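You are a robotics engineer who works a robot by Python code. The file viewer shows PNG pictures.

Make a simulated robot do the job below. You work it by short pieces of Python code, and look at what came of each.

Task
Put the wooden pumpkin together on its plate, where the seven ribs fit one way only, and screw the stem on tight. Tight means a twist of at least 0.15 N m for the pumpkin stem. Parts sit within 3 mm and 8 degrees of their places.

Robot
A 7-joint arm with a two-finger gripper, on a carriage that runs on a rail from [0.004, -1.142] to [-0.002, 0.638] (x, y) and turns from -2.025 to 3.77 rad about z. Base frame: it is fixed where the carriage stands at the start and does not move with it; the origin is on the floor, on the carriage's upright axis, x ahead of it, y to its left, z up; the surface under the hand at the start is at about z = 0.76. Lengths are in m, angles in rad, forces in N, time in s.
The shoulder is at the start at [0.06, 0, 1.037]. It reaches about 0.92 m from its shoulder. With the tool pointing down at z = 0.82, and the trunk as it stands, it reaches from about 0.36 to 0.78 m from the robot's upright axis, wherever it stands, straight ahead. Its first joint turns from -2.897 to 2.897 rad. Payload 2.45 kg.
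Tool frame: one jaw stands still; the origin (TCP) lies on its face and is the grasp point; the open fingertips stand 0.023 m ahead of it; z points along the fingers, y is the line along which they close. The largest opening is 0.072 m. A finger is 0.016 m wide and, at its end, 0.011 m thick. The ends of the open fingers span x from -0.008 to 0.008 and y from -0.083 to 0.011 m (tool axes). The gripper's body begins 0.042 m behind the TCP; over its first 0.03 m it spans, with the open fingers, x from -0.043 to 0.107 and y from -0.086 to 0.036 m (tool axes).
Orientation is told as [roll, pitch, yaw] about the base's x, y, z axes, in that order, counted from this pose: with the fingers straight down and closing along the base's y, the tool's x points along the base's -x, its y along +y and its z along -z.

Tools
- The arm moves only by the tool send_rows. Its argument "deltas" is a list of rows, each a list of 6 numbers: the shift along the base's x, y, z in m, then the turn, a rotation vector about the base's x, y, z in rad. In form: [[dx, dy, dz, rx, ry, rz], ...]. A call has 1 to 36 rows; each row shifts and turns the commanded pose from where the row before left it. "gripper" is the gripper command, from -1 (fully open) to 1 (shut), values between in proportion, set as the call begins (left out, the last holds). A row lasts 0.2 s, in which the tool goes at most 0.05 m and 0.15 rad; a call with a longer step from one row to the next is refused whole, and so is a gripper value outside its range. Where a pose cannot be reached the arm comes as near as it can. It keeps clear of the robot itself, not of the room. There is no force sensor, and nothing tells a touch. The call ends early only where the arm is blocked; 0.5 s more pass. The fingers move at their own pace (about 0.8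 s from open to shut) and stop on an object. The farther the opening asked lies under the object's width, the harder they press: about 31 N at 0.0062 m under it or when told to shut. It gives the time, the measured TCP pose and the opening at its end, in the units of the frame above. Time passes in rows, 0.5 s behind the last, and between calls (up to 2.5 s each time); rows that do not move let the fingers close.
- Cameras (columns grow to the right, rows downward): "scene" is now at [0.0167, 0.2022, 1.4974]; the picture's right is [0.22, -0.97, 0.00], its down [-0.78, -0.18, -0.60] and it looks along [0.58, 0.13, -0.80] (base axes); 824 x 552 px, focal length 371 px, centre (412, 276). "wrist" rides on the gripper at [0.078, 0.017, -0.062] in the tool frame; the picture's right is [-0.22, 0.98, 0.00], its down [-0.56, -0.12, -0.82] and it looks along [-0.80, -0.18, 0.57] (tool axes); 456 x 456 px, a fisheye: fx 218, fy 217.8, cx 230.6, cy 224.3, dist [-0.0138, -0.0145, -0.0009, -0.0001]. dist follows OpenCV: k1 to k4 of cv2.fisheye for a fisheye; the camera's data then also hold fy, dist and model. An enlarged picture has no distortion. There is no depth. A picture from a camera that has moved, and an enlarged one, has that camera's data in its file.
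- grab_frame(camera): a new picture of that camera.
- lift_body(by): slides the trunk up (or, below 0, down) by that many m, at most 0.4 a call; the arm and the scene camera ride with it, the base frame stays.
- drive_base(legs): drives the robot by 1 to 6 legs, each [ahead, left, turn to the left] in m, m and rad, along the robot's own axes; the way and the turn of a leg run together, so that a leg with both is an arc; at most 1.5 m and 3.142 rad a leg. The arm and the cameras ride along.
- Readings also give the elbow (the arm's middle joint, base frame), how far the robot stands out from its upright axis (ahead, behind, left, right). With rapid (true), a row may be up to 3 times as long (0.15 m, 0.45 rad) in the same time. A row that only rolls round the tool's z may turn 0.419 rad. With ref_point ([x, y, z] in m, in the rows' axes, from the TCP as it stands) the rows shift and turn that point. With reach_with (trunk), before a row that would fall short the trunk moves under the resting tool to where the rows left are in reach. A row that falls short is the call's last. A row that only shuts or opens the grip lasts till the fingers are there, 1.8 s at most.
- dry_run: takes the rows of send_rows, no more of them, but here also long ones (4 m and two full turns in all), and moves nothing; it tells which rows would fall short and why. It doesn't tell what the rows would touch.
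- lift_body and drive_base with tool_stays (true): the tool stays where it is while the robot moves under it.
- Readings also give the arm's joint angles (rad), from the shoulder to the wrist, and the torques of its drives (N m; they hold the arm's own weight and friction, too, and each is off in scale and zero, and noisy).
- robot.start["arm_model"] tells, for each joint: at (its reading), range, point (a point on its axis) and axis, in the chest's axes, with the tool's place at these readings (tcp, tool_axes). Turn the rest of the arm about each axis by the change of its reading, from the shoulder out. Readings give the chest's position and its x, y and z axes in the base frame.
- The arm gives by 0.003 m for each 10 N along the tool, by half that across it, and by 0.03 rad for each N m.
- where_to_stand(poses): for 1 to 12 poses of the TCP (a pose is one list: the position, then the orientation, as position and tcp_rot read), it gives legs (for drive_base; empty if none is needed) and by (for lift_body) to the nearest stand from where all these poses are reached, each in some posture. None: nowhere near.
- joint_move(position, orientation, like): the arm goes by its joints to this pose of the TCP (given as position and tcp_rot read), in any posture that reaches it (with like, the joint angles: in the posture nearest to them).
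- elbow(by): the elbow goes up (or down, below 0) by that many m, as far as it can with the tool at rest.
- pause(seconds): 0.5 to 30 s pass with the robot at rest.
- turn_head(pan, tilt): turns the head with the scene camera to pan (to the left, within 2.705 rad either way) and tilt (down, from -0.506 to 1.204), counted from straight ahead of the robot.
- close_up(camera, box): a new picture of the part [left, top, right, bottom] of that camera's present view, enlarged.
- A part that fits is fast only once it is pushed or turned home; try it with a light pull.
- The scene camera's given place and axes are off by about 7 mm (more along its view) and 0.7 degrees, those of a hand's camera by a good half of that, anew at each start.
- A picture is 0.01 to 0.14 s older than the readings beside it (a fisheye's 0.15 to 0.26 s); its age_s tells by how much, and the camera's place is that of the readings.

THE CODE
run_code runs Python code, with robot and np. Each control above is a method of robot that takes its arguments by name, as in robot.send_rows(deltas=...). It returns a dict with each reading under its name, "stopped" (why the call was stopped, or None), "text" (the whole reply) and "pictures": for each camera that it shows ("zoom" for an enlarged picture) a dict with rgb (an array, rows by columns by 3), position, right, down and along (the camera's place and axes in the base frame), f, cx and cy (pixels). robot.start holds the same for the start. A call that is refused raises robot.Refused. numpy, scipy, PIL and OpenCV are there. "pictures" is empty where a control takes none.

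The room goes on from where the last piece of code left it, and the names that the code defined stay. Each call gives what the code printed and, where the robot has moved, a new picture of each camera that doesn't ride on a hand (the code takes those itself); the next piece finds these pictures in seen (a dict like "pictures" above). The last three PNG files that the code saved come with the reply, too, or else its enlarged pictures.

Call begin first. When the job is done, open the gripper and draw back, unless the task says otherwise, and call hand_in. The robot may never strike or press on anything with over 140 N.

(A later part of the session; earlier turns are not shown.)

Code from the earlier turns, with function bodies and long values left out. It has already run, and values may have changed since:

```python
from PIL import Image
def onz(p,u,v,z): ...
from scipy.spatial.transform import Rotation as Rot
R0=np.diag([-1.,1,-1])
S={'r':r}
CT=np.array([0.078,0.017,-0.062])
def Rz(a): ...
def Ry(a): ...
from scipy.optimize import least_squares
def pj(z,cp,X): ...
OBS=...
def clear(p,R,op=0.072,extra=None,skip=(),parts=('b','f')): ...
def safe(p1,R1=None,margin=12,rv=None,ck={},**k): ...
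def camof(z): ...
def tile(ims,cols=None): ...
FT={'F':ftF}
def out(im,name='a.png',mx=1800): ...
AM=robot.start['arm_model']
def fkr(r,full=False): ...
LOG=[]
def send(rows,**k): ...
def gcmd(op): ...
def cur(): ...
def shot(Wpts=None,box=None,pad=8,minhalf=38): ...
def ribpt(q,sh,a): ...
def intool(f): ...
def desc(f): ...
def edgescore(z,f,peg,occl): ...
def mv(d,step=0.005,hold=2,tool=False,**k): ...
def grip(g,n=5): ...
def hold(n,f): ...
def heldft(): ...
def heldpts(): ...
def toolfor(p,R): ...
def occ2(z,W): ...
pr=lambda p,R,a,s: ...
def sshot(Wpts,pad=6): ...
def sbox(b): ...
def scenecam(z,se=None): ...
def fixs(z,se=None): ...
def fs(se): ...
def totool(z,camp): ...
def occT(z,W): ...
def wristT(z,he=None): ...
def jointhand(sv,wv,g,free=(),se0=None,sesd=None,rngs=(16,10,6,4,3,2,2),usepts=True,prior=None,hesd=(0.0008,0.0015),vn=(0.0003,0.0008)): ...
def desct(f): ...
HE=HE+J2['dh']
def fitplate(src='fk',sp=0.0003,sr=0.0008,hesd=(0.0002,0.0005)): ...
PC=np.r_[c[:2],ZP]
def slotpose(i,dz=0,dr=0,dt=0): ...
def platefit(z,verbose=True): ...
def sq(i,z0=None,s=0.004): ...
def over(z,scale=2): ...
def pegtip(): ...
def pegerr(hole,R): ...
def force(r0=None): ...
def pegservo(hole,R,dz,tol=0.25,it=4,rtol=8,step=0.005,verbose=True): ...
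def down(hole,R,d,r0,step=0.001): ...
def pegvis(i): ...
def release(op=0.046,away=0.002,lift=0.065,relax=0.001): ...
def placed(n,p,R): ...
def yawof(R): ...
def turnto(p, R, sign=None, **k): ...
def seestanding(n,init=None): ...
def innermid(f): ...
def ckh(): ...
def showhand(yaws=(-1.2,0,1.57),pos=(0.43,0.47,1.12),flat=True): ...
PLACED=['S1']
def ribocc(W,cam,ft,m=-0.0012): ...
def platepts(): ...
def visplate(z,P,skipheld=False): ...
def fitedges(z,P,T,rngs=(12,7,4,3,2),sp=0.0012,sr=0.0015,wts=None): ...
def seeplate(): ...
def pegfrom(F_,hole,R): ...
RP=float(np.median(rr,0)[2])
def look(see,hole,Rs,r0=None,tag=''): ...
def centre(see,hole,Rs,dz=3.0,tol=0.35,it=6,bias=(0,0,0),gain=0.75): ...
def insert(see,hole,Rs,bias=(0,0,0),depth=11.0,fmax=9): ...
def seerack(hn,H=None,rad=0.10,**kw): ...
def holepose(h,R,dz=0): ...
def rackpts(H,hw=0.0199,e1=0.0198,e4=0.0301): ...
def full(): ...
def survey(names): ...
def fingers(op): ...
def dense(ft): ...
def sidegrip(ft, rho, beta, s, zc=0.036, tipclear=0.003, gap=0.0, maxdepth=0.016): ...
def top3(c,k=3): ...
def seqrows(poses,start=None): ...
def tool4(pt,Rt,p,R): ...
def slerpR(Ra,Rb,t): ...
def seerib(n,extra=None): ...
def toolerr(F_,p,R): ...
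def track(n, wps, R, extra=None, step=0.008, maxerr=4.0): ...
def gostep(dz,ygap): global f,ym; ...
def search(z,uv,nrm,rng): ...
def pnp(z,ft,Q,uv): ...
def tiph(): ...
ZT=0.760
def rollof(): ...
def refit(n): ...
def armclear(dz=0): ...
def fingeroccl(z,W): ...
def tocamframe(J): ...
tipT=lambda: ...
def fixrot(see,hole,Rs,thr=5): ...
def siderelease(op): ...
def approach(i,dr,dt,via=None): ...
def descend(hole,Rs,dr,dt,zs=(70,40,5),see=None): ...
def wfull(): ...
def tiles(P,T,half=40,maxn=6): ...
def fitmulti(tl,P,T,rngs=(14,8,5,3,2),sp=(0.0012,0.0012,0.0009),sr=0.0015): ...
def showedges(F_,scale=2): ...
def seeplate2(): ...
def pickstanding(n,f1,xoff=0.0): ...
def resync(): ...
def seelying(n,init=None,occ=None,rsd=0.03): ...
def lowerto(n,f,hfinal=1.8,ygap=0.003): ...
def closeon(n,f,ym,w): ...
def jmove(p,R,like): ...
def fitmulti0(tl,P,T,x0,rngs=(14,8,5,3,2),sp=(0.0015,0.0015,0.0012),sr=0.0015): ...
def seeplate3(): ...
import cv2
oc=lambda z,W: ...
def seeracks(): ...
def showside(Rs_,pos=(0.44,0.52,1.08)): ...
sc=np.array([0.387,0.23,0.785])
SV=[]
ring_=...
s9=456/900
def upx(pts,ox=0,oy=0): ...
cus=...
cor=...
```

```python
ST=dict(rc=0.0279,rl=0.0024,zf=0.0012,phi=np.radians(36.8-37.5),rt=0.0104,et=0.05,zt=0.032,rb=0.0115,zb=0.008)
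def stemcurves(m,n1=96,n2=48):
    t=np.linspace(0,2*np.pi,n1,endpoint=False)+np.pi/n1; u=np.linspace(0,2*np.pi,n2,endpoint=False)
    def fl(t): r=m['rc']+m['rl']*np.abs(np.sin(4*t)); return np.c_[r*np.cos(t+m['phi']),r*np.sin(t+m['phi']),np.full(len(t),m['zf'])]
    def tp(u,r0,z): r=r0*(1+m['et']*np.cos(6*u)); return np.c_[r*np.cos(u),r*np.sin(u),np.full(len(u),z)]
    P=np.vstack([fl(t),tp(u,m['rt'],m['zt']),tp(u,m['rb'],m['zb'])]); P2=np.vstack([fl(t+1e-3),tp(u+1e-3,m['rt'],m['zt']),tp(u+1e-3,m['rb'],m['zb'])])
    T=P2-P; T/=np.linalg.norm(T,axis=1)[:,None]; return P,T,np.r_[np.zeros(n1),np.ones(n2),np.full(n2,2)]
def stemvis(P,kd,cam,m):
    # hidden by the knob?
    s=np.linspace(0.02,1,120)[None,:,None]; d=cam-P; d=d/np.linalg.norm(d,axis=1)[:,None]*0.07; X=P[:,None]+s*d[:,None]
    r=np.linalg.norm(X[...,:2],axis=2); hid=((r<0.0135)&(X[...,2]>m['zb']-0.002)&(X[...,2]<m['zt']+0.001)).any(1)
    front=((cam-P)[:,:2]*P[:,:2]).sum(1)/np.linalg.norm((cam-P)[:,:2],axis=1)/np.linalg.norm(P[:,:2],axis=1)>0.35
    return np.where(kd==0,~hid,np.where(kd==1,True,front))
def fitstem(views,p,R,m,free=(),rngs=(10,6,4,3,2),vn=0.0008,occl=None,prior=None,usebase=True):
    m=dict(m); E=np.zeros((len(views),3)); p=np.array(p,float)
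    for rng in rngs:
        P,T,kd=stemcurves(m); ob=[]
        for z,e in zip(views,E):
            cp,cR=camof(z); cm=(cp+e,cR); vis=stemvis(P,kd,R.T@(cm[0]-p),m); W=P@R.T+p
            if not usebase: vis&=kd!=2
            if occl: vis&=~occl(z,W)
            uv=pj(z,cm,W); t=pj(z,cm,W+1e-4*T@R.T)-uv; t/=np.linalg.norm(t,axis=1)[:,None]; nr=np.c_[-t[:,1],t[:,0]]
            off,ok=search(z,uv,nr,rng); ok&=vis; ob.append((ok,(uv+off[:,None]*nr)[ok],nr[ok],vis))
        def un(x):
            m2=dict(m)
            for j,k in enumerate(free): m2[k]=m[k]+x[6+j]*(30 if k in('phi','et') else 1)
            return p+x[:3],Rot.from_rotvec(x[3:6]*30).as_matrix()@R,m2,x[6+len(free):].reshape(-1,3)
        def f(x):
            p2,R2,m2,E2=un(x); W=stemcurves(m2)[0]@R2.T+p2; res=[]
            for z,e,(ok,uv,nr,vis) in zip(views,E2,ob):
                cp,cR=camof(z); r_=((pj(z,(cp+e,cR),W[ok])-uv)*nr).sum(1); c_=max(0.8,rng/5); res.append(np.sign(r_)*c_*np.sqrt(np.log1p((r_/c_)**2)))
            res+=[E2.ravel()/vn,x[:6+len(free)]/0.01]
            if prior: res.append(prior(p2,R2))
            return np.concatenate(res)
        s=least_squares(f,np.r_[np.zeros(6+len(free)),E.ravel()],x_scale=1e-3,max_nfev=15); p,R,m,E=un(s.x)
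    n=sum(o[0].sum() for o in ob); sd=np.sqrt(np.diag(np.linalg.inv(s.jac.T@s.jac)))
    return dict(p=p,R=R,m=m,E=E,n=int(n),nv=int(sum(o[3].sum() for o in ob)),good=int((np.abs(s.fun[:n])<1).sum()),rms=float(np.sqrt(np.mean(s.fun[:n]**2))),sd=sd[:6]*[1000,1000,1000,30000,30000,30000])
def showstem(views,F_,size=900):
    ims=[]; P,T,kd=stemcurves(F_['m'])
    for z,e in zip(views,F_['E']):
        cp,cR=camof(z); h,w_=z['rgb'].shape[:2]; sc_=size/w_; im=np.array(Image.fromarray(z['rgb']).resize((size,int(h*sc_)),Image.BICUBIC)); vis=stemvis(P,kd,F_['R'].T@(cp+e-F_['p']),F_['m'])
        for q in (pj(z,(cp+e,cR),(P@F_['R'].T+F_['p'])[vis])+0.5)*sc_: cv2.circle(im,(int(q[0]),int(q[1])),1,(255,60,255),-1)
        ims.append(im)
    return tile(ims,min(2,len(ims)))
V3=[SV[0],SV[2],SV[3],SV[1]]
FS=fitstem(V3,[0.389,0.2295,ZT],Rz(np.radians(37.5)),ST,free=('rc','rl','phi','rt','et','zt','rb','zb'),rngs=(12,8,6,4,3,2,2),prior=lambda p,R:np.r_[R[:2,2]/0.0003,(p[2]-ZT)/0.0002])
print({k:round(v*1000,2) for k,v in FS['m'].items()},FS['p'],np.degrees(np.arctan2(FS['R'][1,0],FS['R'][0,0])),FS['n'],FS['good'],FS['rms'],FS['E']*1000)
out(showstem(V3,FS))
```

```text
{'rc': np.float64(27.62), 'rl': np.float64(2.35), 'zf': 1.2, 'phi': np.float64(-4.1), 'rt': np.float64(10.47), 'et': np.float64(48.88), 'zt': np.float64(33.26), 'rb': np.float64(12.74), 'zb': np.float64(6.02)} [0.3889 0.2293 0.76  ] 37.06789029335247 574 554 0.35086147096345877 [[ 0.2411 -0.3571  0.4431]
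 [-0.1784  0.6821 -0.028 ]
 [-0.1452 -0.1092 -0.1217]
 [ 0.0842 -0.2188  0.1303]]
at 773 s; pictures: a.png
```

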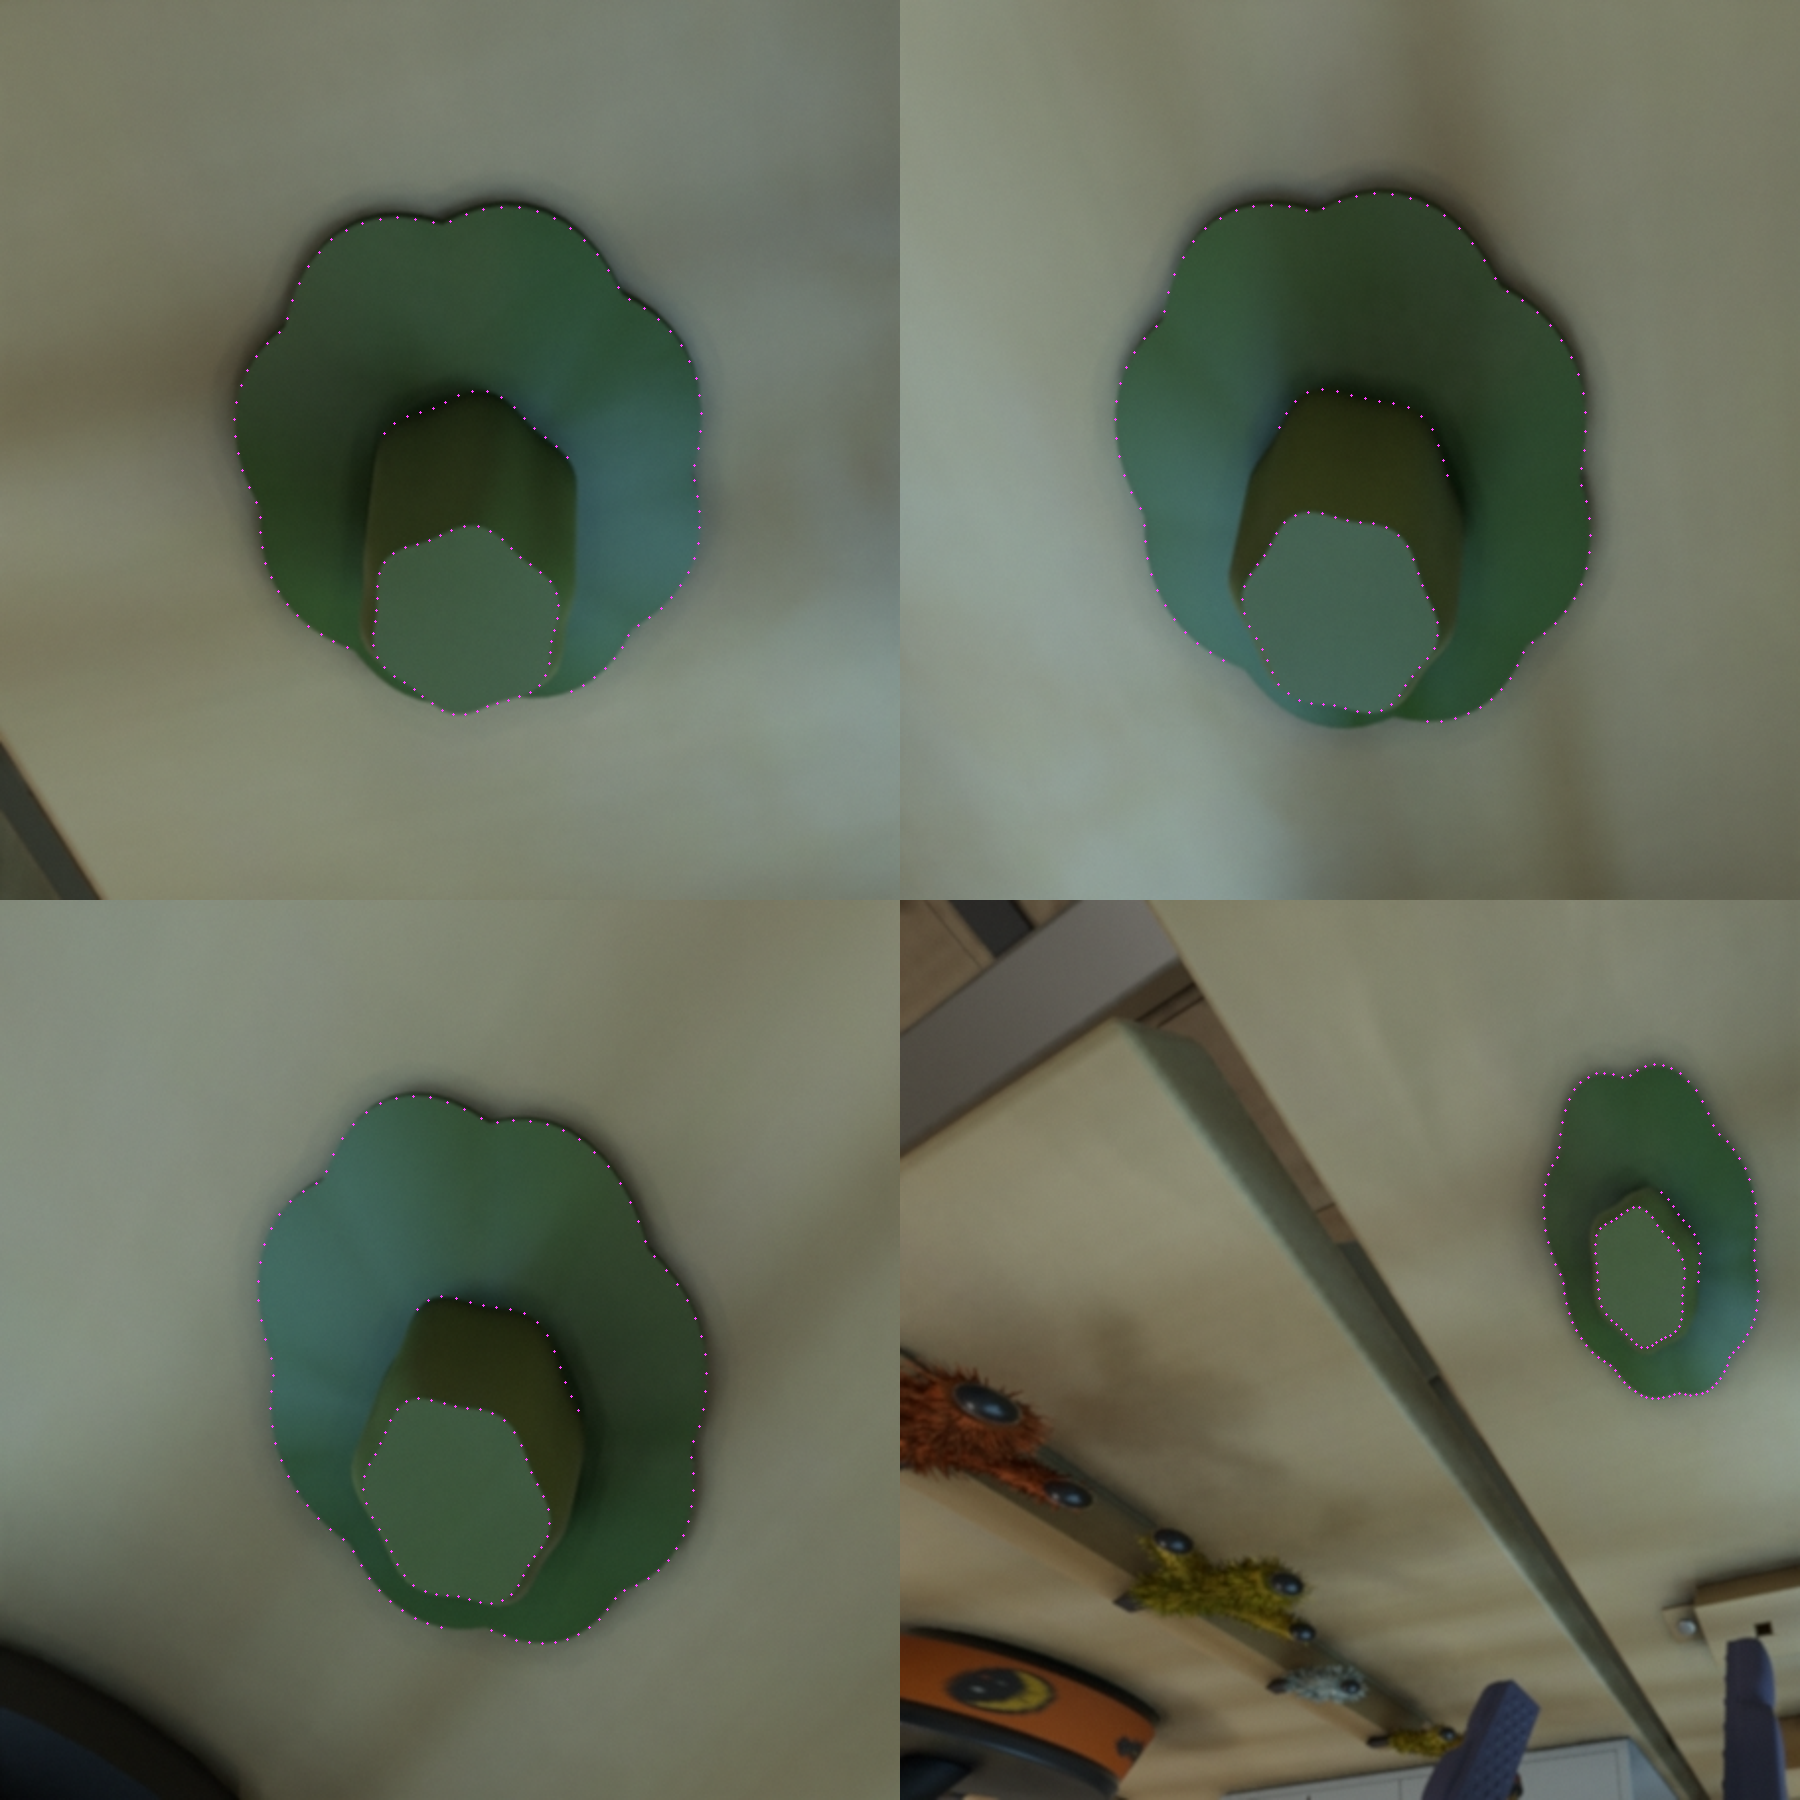

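```python
ST=FS['m']; STP=FS['p'].copy(); STR=FS['R'].copy()
p,R,Jt=fkr(S['r'],True); o,a=Jt[6]; print('j7 axis in tool',R.T@(o-p),R.T@a)
OBS['stem']=(STP[0]-0.030,STP[0]+0.030,STP[1]-0.030,STP[1]+0.030,0.76,0.7665); OBS['knob']=(STP[0]-0.013,STP[0]+0.013,STP[1]-0.013,STP[1]+0.013,0.76,0.7935)
yawS=np.arctan2(STR[1,0],STR[0,0]); RS=Rz(yawS)@R0; pS=STP+[0,0,0.032]+RS[:,1]*(0.012+0.004)
print(top3(clear(pS,RS,op=0.036,skip=('knob',)),6))
safe([0.38,0.235,0.93],RS,ck=dict(op=0.072),quiet=True)
safe(pS+[0,0,0.04],RS,ck=dict(op=0.036),hold=3,gripper=gcmd(0.036))
def stemW(p,R): return stemcurves(ST)[0]@R.T+p
def seestem(p,R,tries=((0,0,0),(2,0,0),(-2,0,0),(0,2,0),(0,-2,0),(0,0,2),(0,0,-2)),rsd=(0.003,0.003,0.05),occl=fingeroccl,pr=True,z=None):
    z=z or shot(stemW(p,R),pad=8); best=None
    for d in tries:
        F_=fitstem([z],p+np.array(d)/1000,R,ST,rngs=(16,10,6,4,3,2),vn=1e-6,occl=occl,prior=lambda p2,R2:Rot.from_matrix(R2@R.T).as_rotvec()/np.array(rsd))
        if best is None or F_['good']>best['good']: best=F_
        if F_['good']>0.8*F_['nv']: break
    tp,tR=z['avg']; best['pt']=tR.T@(best['p']-tp); best['Rt']=tR.T@best['R']; best['z']=z
    yw=np.degrees(np.arctan2(best['Rt'][1,0],-best['Rt'][0,0]))
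    if pr: print('stem in tool',np.round(best['pt']*1000,2),'axis',np.round(best['Rt'][:,2]*1000,1),'yaw',round(yw,1),'good %d/%d'%(best['good'],best['nv']),'sd',np.round(best['sd'],2))
    return best
F1=seestem(STP,STR); out(showstem([F1['z']],F1))
```

```text
j7 axis in tool [ 0.      0.     -0.1116] [-0. -0.  1.]
{'stem': 2.5, 'table': 9.5, 'L': 27.0, 'Rr': 29.7, 'plate': 47.4, 'tree': 49.0}
  clear {'L': 27.0, 'Rr': 27.5, 'S2': 45.2, 'F': 59.0}
  clear {'knob': 15.5, 'L': 35.0, 'Rr': 37.2, 'stem': 42.5}
t 777.9 p [0.3793, 0.2428, 0.8326] rpy [0.002, -0.005, 0.652] op 0.036 q [-0.138, 0.648, 0.017, 2.464, -0.229, 0.033, -0.293] stop None
  err mm,rad [0.0158 0.7737 0.6265] [ 0.0046 -0.0028  0.005 ]
stem in tool [  0.93 -15.5   73.71] axis [   -2.8     2.  -1000. ] yaw -0.2 good 124/142 sd [0.06 0.03 0.1  1.18 1.43 3.4 ]
at 778 s; pictures: scene, a.png
```

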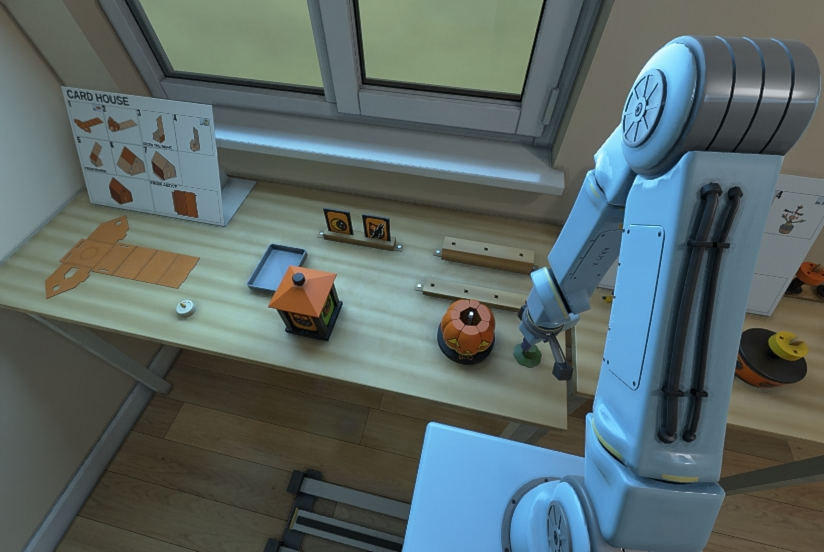

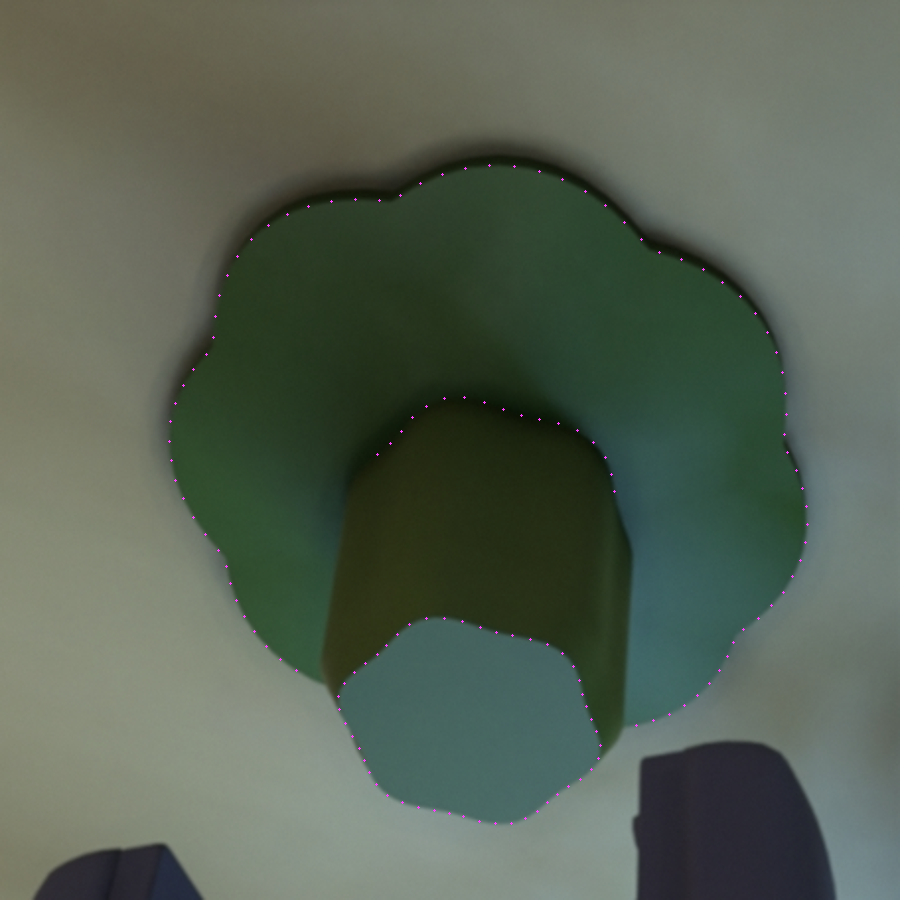

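```python
t=F1['pt']; mv([t[0],t[1]+0.016,0],tool=True,hold=0); mv([0,0,t[2]-0.035],tool=True,step=0.01,hold=3); print(S['r']['joint angles'])
F2=seestem(F1['p'],F1['R']); t=F2['pt']
if abs(t[0])>0.003 or abs(t[1]+0.016)>0.003 or abs(t[2]-0.035)>0.003: raise RuntimeError('unexpected')
mv([t[0],t[1]+0.0128,t[2]-0.033],tool=True,hold=2,step=0.002)
F3=seestem(F2['p'],F2['R']); t=F3['pt']
if abs(t[0])>0.0005: mv([t[0]*0.8,0,0],tool=True,hold=1)
grip(gcmd(0.028),2); grip(gcmd(0.021),2); grip(1.0,3)
F4=seestem(F3['p'],F3['R'],rsd=(0.02,0.02,0.05)); out(showstem([F4['z']],F4))
```

```text
[-0.169, 0.771, -0.021, 2.452, -0.194, -0.099, -0.26]
stem in tool [ -0.19 -15.77  34.19] axis [   -3.9     2.1 -1000. ] yaw -0.3 good 101/112 sd [0.06 0.03 0.07 1.43 1.85 3.77]
stem in tool [ -0.59 -13.35  33.2 ] axis [   -3.1     2.4 -1000. ] yaw -0.2 good 93/109 sd [0.06 0.03 0.07 1.39 1.72 3.68]
opening 0.0281
opening 0.0257
opening 0.0257
stem in tool [ -0.02 -12.41  32.84] axis [   -2.4    -6.7 -1000. ] yaw -0.3 good 90/106 sd [0.06 0.04 0.07 1.65 2.56 3.85]
at 784 s; pictures: scene, a.png
```

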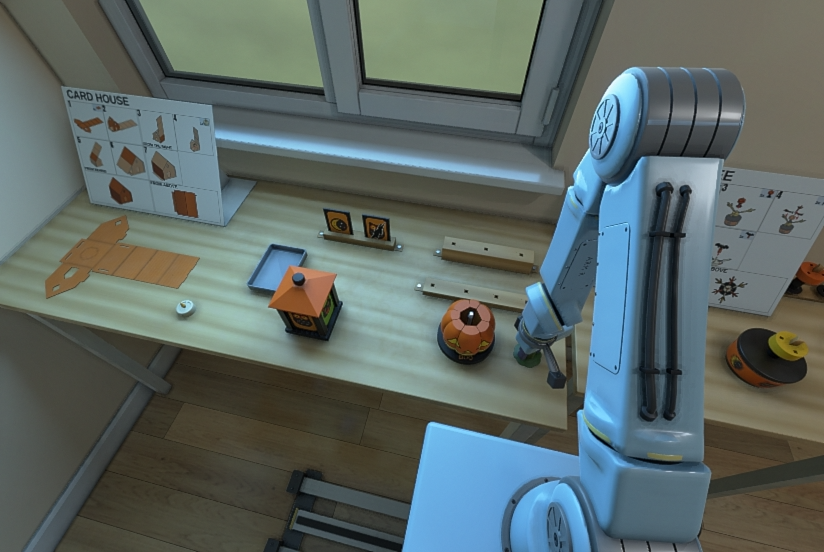

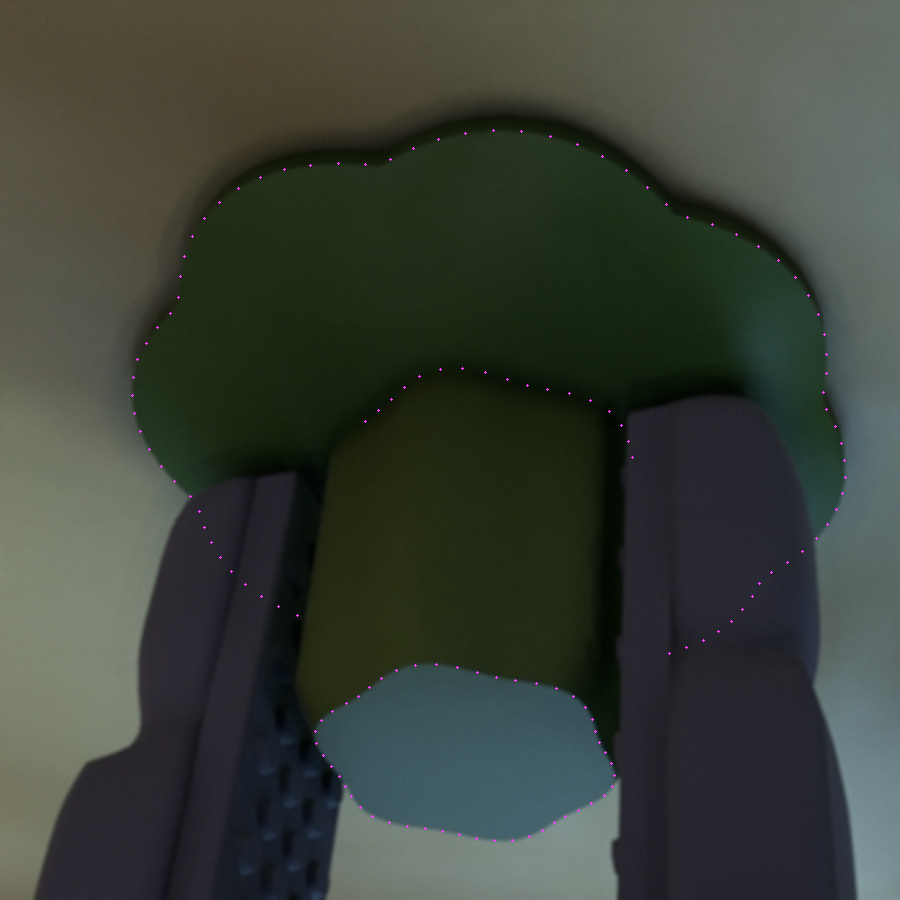

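```python
SH_=dict(pt=F4['pt'].copy(),Rt=F4['Rt'].copy()); OBS.pop('stem'); OBS.pop('knob')
def stemnow(): p,R=cur(); return p+R@SH_['pt'],R@SH_['Rt']
def cks(): return dict(op=S['r']['opening'],extra=stemcurves(ST)[0]@SH_['Rt'].T+SH_['pt'])
mv([0,0,0.015],step=0.005,hold=0); mv([0,0,0.14],step=0.025,hold=2); print(S['r']['opening'])
F5=seestem(*stemnow(),rsd=(0.02,0.02,0.05))
safe([0.42,0.45,1.08],Rz(0.3)@R0,ck=cks(),quiet=True)
safe([0.40,0.50,1.20],Ry(1.35)@Rz(0.3)@R0,ck=cks(),hold=2)
zs=sshot(stemW(*stemnow())); F6=seestem(*stemnow(),rsd=(0.02,0.02,0.05))
out(np.array(Image.fromarray(zs['rgb']).resize((1648,1104),Image.BICUBIC)))
```

```text
0.0257
stem in tool [ -0.07 -12.47  32.97] axis [   -2.3    -6.6 -1000. ] yaw -0.4 good 86/106 sd [0.07 0.04 0.08 1.67 2.58 4.18]
  clear {'L': 79.9, 'Rr': 80.3, 'S2': 93.1, 'rod': 95.1}
  clear {'rod': 192.2, 'wall': 193.3, 'S3': 198.6, 'S1': 200.1}
t 791.9 p [0.3995, 0.4978, 1.2] rpy [0.924, 1.203, 0.958] op 0.0257 q [-0.056, 0.864, 0.962, 1.274, -0.826, 2.882, -0.435] stop None
  err mm,rad [-0.5 -2.2 -0. ] [-0.0016  0.0024  0.0007]
stem in tool [ -0.1  -12.48  32.92] axis [   -2.2    -5.3 -1000. ] yaw -0.6 good 96/105 sd [0.07 0.04 0.07 4.11 2.6  1.58]
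at 792 s; pictures: scene, a.png
```

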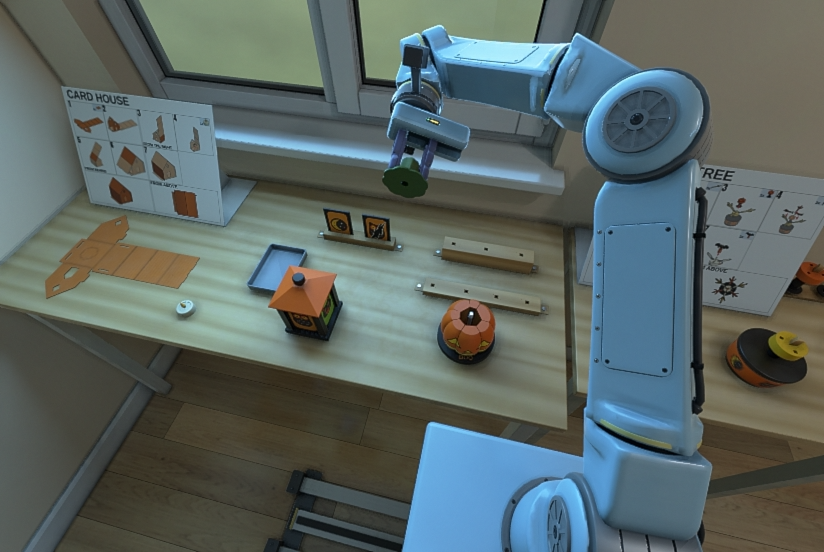

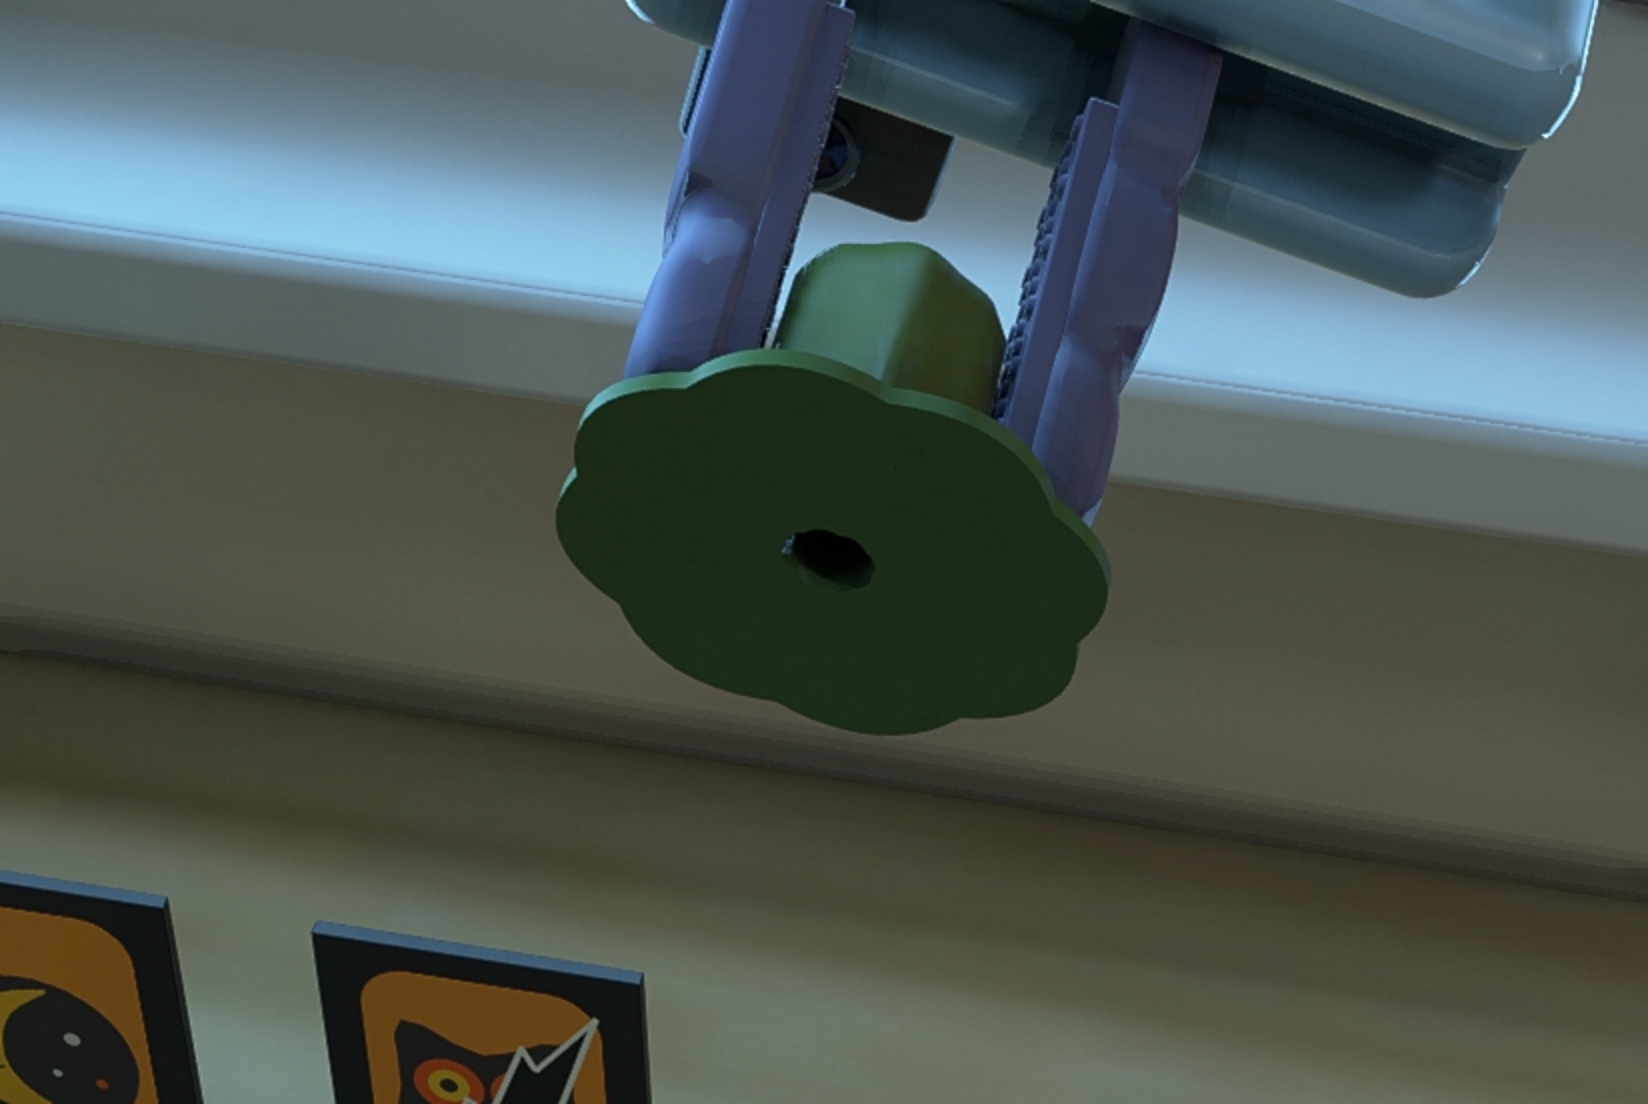

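```python
SH_=dict(pt=(F5['pt']+F6['pt'])/2,Rt=F6['Rt'].copy()); HOLE=SH_['pt']+[0,0,0.0011]
ROD=np.array([PC[0],PC[1],0.8656])
def spose(A,psi): R=Rz(psi)@R0; return np.array(A)-R@HOLE,R
def visplate4(wf,P):
    cam=wf['position']; vis=~fingeroccl(wf,P)
    for n in PLACED: vis&=~ribocc(P,cam,FT[n],-0.002)
    p,R=wf['avg']; Pt=(P-p)@R; c=CT+HE[:3]; d=Pt-c; s=(HOLE[2]-c[2])/d[:,2]; X=c+s[:,None]*d
    vis&=~((s<1)&(s>0)&(np.linalg.norm(X[:,:2]-HOLE[:2],axis=1)<0.033))
    return vis
def seeplate4():
    P,T,kd=platepts(); P,T=P[kd==1],T[kd==1]; wf=wfull(); cam=wf['position']
    wall=(((cam-P)[:,:2]*(P-PC)[:,:2]).sum(1)/RP>-0.002)
    Pw=P[wall].copy(); Pw[:,2]=ZT+0.0003; P=np.vstack([P,Pw]); T=np.vstack([T,T[wall]])
    vis=visplate4(wf,P); P,T=P[vis],T[vis]; tl=tiles(P,T); best=None
    starts=[S.get('x3',np.zeros(6)),np.zeros(6)]+[np.r_[d,0,0,0]*0.0015 for d in ((1,0,0),(-1,0,0),(0,1,0),(0,-1,0),(0,0,1),(0,0,-1))]
    for k,x0 in enumerate(starts):
        F_=fitmulti0(tl,P,T,x0,rngs=(9,6,4,3,2) if k!=1 else (14,8,5,3,2))
        if best is None or F_['good'].sum()>best['good'].sum(): best=F_
        if k>=1 and best['good'].mean()>0.65: break
    S['x3']=best['x']; return best
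def slook(r0=None,tag=''):
    F_=seeplate4(); S['F']=F_; p,Q=F_['tool']; e=(p+Q@HOLE-ROD)*1000; ax=-Q[:,2]*1000
    print(tag,'psi %.2f'%SC['psi'],'hole-rod',np.round(e,2),'tilt',np.round(ax[:2],1),'good %d/%d'%(F_['good'].sum(),len(F_['good'])),'cmd',np.round((SC['A']-ROD)*1000,1),'j7',S['r']['joint angles'][6],'t7',S['r']['joint torques'][6],'F',force(r0)); return e
SC=dict(A=ROD+[0,0,0.015],psi=0.3)
def sgo(dA=(0,0,0),dpsi=0.0,hold=1,rstep=0.14,step=0.004,**k):
    n=int(max(1,np.ceil(abs(dpsi)/rstep),np.ceil(np.linalg.norm(dA)/step))); A0,p0=SC['A'].copy(),SC['psi']
    rows=seqrows([spose(A0+np.array(dA)*(i+1)/n,p0+dpsi*(i+1)/n) for i in range(n)])+[[0.]*6]*hold
    r=send(rows,**k); SC['A']=A0+np.array(dA); SC['psi']=p0+dpsi
    if r['stopped']: raise RuntimeError('stopped')
    return r
safe([0.42,0.42,1.05],Rz(0.3)@R0,ck=cks(),quiet=True)
safe(*spose(SC['A'],SC['psi']),ck=cks(),hold=2,step=0.03,margin=10)
S['x3']=np.zeros(6); e=slook(); out(showedges(S['F']))
```

```text
clear {'rod': 152.2, 'S3': 164.4, 'S1': 164.5, 'F': 164.5}
  clear {'rod': 21.6, 'L': 29.1, 'F': 29.1, 'Rr': 29.1}
t 796.0 p [0.3933, 0.3752, 0.9135] rpy [0.002, 0.004, 0.299] op 0.0257 q [-0.162, 0.517, 0.417, 2.267, -0.607, 0.513, 0.536] stop None
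  err mm,rad [-0.4506 -1.0085 -1.1435] [ 0.0007  0.0044 -0.001 ]
 psi 0.30 hole-rod [ 1.67 -0.46 13.93] tilt [ 4.6 -1.3] good 67/87 cmd [ 0.  0. 15.] j7 0.536 t7 -0.17 F None
at 796 s; pictures: scene, a.png
```

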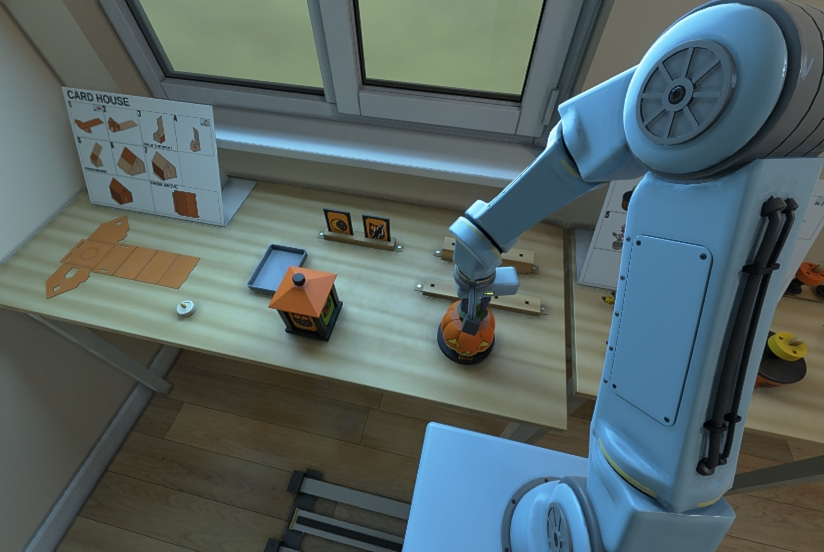

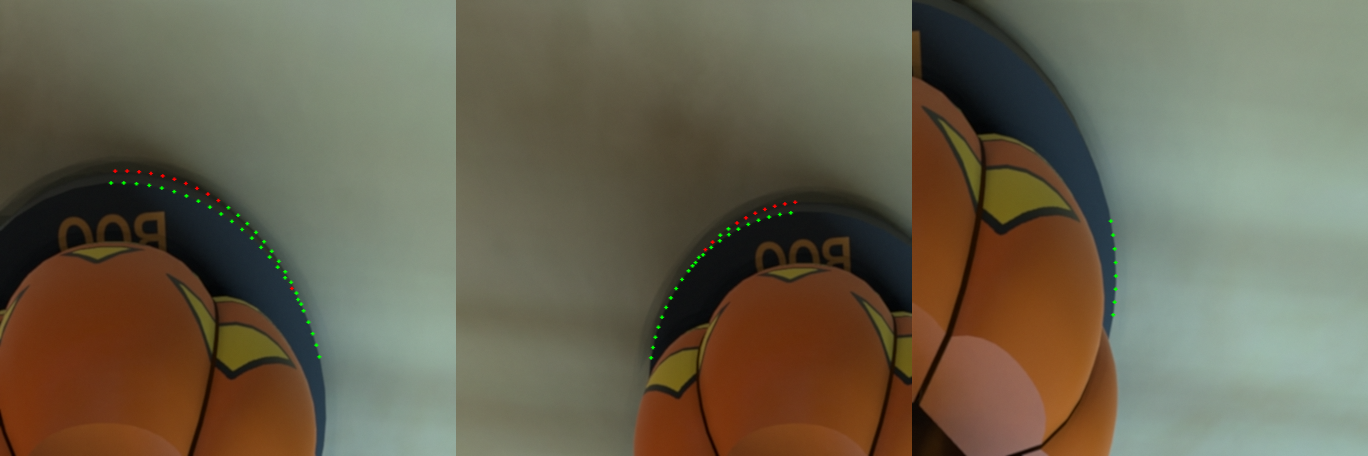

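```python
sgo(dpsi=2.7,hold=2); print(S['r']['joint angles']); armclear(-0.03); e=slook(); r0=S['r']; FREE=[]
for k in range(7):
    sgo(dpsi=-0.68,hold=1); e=slook(r0); FREE.append((SC['psi'],e,S['r'])); print('    ',S['r']['joint angles'],S['r']['joint torques'])
```

```text
[0.297, 0.677, 0.953, 2.3, -1.192, 0.77, -1.785]
elbow [0.3283 0.1428 1.3396] wrist [0.3957 0.35   1.0966] {'rod': 144.8, 'L': 157.9, 'Rr': 157.9}
 psi 3.00 hole-rod [ 0.68 -0.35 15.56] tilt [-4.9  3.1] good 85/90 cmd [ 0.  0. 15.] j7 -1.785 t7 -0.04 F None
 psi 2.32 hole-rod [ 0.79 -0.26 15.07] tilt [1.2 2. ] good 79/85 cmd [ 0.  0. 15.] j7 -1.138 t7 -0.09 F [ 1.9  0.5 -1.5]
     [0.22, 0.627, 0.862, 2.314, -1.098, 0.691, -1.138] [2.01, -15.2, 3.57, -3.69, 0.14, -0.04, -0.09]
 psi 1.64 hole-rod [ 1.04 -0.01 14.65] tilt [ 3.  -0.7] good 69/85 cmd [ 0.  0. 15.] j7 -0.531 t7 -0.15 F [ 3.2  0.5 -3.3]
     [0.101, 0.572, 0.726, 2.313, -0.953, 0.606, -0.531] [2.6, -14.56, 3.53, -4.02, 0.16, 0.02, -0.15]
 psi 0.96 hole-rod [ 1.93 -0.49 15.49] tilt [1.1 0.5] good 62/88 cmd [ 0.  0. 15.] j7 0.038 t7 -0.16 F [ 2.8 -2.3 -0.7]
     [-0.026, 0.536, 0.585, 2.293, -0.799, 0.555, 0.038] [2.66, -15.57, 1.99, -3.53, 0.15, -0.09, -0.16]
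 psi 0.28 hole-rod [ 1.68 -0.53 15.36] tilt [-1.7 -2.6] good 66/85 cmd [ 0.  0. 15.] j7 0.578 t7 -0.18 F [ 2.6 -2.3  0.3]
     [-0.141, 0.515, 0.443, 2.267, -0.637, 0.52, 0.578] [2.34, -15.78, 1.73, -3.63, 0.14, 0.05, -0.18]
 psi -0.40 hole-rod [ 1.25 -1.92 15.68] tilt [-2.3 -3.5] good 78/86 cmd [ 0.  0. 15.] j7 1.058 t7 -0.18 F [ 2.6 -3.1  0.8]
     [-0.272, 0.499, 0.265, 2.244, -0.429, 0.494, 1.058] [2.47, -15.8, 1.22, -3.56, 0.08, 0.05, -0.18]
 psi -1.08 hole-rod [ 0.52 -0.68 15.18] tilt [-3.6 -1.6] good 82/85 cmd [ 0.  0. 15.] j7 1.515 t7 -0.15 F [ 3.8 -4.5  0.3]
     [-0.407, 0.49, 0.079, 2.236, -0.216, 0.48, 1.515] [2.94, -15.44, 0.18, -3.79, 0.13, 0.12, -0.15]
 psi -1.76 hole-rod [-0.02 -0.9  15.98] tilt [-4.5  1.1] good 82/86 cmd [ 0.  0. 15.] j7 1.995 t7 -0.18 F [ 2.7 -5.5  2.3]
     [-0.52, 0.487, -0.086, 2.244, -0.028, 0.475, 1.995] [2.46, -15.86, -0.61, -3.46, 0.14, 0.04, -0.18]
at 811 s; pictures: scene, 2045_zoom.png, 2046_zoom.png, 2047_zoom.png
```

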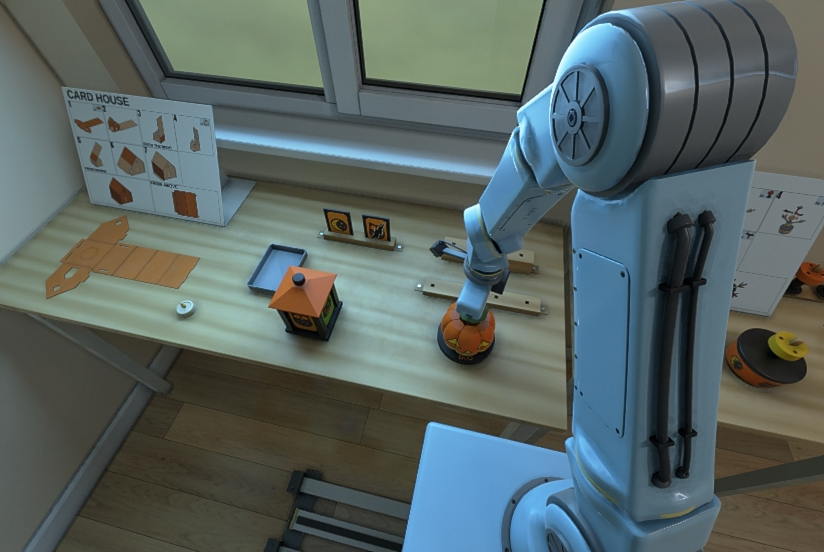

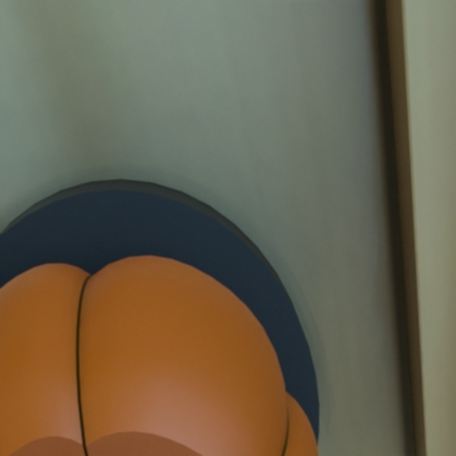

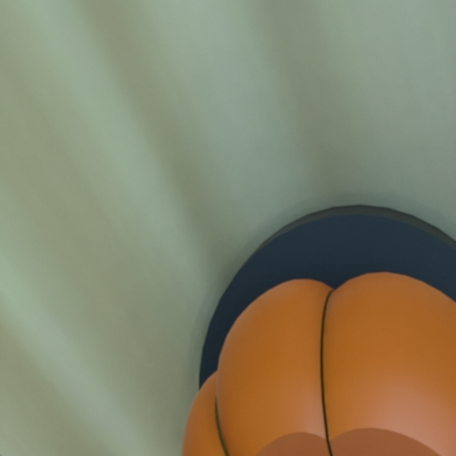

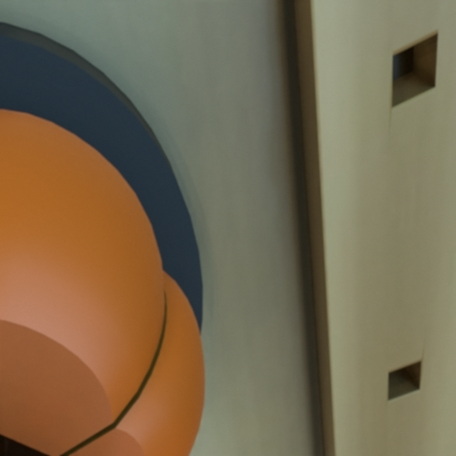

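```python
for nm,d,n in (('rest',0,8),('ccw',0.03,10),('cw',-0.03,10),('ccw',0.03,6),('rest',0,4)):
    v=[]
    for k in range(n):
        r=sgo(dpsi=d,hold=0); v.append(r['joint torques'][6])
    print(nm,v,round(np.mean(v),3),round(np.std(v),3),r['time_s'])
v=[]
for k in range(6):
    r=robot.pause(seconds=0.5); v.append(r['joint torques'][6]); S['r']=r
print('pause',v)
allt=np.array([(r['time_s'],r['joint torques'][6],cur_[1][2,2]) for r,cur_ in LOG if cur_[1][2,2]<-0.999])
print(len(allt),allt[:,1].mean(),allt[:,1].std()); print(np.round(allt[-150:,1],2).tolist())
```

```text
rest [-0.16, -0.14, -0.13, -0.14, -0.15, -0.13, -0.1, -0.12] -0.134 0.017 813.0
ccw [-0.12, -0.15, -0.16, -0.11, -0.15, -0.08, -0.15, -0.2, -0.1, -0.18] -0.14 0.035 818.1
cw [-0.13, -0.21, -0.14, -0.16, -0.13, -0.07, -0.11, -0.11, -0.11, -0.1] -0.127 0.036 823.0
ccw [-0.14, -0.12, -0.14, -0.13, -0.15, -0.13] -0.135 0.01 825.9
rest [-0.16, -0.16, -0.14, -0.14] -0.15 0.01 827.0
pause [-0.17, -0.11, -0.1, -0.09, -0.15, -0.2]
399 -0.12719298245614036 0.04083269060977095
[-0.13, -0.09, -0.13, -0.08, -0.12, -0.15, -0.19, -0.12, -0.18, -0.16, -0.16, -0.09, -0.16, -0.16, -0.2, -0.05, -0.08, -0.15, -0.14, -0.14, -0.18, -0.12, -0.09, -0.02, -0.09, -0.18, -0.11, -0.17, -0.15, -0.09, -0.14, -0.1, -0.08, -0.1, -0.14, -0.13, -0.07, -0.11, -0.11, -0.19, -0.12, -0.19, -0.12, -0.16, -0.16, -0.14, -0.18, -0.16, -0.12, -0.12, -0.17, -0.15, -0.18, -0.17, -0.12, -0.1, -0.04, -0.1, -0.13, -0.16, -0.08, -0.11, -0.13, -0.16, -0.17, -0.12, -0.09, -0.07, -0.14, -0.11, -0.03, -0.14, -0.12, -0.19, -0.21, -0.13, -0.09, -0.18, -0.12, -0.14, -0.09, -0.15, -0.16, -0.17, -0.07, -0.11, -0.1, -0.13, -0.08, -0.13, -0.14, -0.12, -0.12, -0.11, -0.17, -0.15, -0.14, -0.15, -0.15, -0.18, -0.12, -0.19, -0.1, -0.17, -0.04, -0.09, -0.15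, -0.16, -0.18, -0.18, -0.15, -0.18, -0.16, -0.14, -0.13, -0.14, -0.15, -0.13, -0.1, -0.12, -0.12, -0.15, -0.16, -0.11, -0.15, -0.08, -0.15, -0.2, -0.1, -0.18, -0.13, -0.21, -0.14, -0.16, -0.13, -0.07, -0.11, -0.11, -0.11, -0.1, -0.14, -0.12, -0.14, -0.13, -0.15, -0.13, -0.16, -0.16, -0.14, -0.14]
at 830 s; pictures: scene
```

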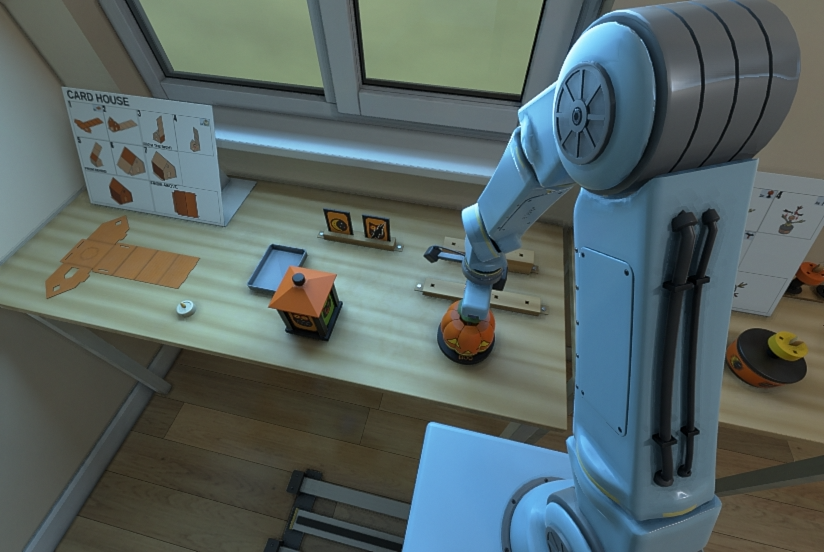

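```python
def links(r):
    q=r['joint angles']; R=np.eye(3);t=np.zeros(3);o=[]
    A_=np.array(r['chest axes']).T; ch=np.array(r['chest position'])
    for i in range(7):
        ax=np.array(AM['axis'][i],float);ax/=np.linalg.norm(ax);pt=np.array(AM['point'][i])
        oi,ai=R@pt+t,R@ax; Ri=Rot.from_rotvec(ax*(q[i]-AM['at'][i])).as_matrix(); t=R@(pt-Ri@pt)+t;R=R@Ri
        o.append((A_@oi+ch,A_@ai,A_@R))
    return o
def regr(r):
    L=links(r); X=[]
    for i in range(7):
        w=np.cross([0,0,9.81],L[i][1]); X.append(np.r_[np.concatenate([L[j][2].T@w for j in range(i,7)]),1.0])
    return X
RG=[regr(r) for r,_ in LOG]; TQ=np.array([r['joint torques'] for r,_ in LOG]); GW=[]
for i in range(7):
    X=np.array([x[i] for x in RG]); w=np.ones(len(X))
    for it in range(8):
        th=np.linalg.solve((X*w[:,None]).T@X+1e-4*np.eye(X.shape[1]),(X*w[:,None]).T@TQ[:,i]); res=TQ[:,i]-X@th; sg=1.48*np.median(np.abs(res)); w=1/(1+(res/(2.5*sg))**2)
    GW.append(th); print(i,len(X),round(sg,3),round(th[-1],2),np.round(res[-60:].mean(),2),np.round(res[-60:].std(),2))
    S.setdefault('tsd',[0]*7)[i]=sg
def wrench(r=None,at=None):
    r=r or S['r']; dt=np.array(r['joint torques'])-np.array([x@th for x,th in zip(regr(r),GW)]); p,R,Jt=fkr(r,True); p=p+R@HOLE
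    A=np.array([np.r_[np.cross(a,p-o),a] for o,a in Jt])/np.array(S['tsd'])[:,None]; pr=np.diag([1/30,1/30,1/30,1/0.15,1/0.15,1/1.0])
    return np.linalg.lstsq(np.vstack([A,pr]),np.r_[dt/np.array(S['tsd']),np.zeros(6)],rcond=None)[0]
Wv=np.array([wrench(r) for r,_ in LOG[-46:]]); print(Wv.mean(0),Wv.std(0))
for ps,e,r in FREE: print(round(ps,2),np.round(wrench(r),2))
```

```text
0 601 0.345 2.43 0.07 0.33
1 601 0.425 -0.39 -0.09 0.31
2 601 0.259 -0.2 0.01 0.24
3 601 0.341 0.56 0.01 0.22
4 601 0.068 0.12 0.01 0.06
5 601 0.082 -0.01 0.0 0.06
6 601 0.046 -0.13 -0.01 0.03
[-0.027  -0.0224  0.1665  0.0144  0.0069  0.0046] [0.2916 0.3195 0.5976 0.0473 0.05   0.0324]
2.32 [-0.    0.12  0.62 -0.07  0.03 -0.05]
1.64 [-0.14  0.52  1.08 -0.06  0.13 -0.  ]
0.96 [ 0.22 -0.23  0.18  0.13  0.05  0.  ]
0.28 [-0.16  0.1   0.56  0.04  0.04  0.04]
-0.4 [-0.11  0.22 -0.28  0.01 -0.    0.06]
-1.08 [ 0.39 -0.27 -1.08  0.02  0.08  0.  ]
-1.76 [-0.09 -0.31 -0.44  0.04 -0.01  0.04]
at 830 s; pictures: none, as the robot has not moved
```

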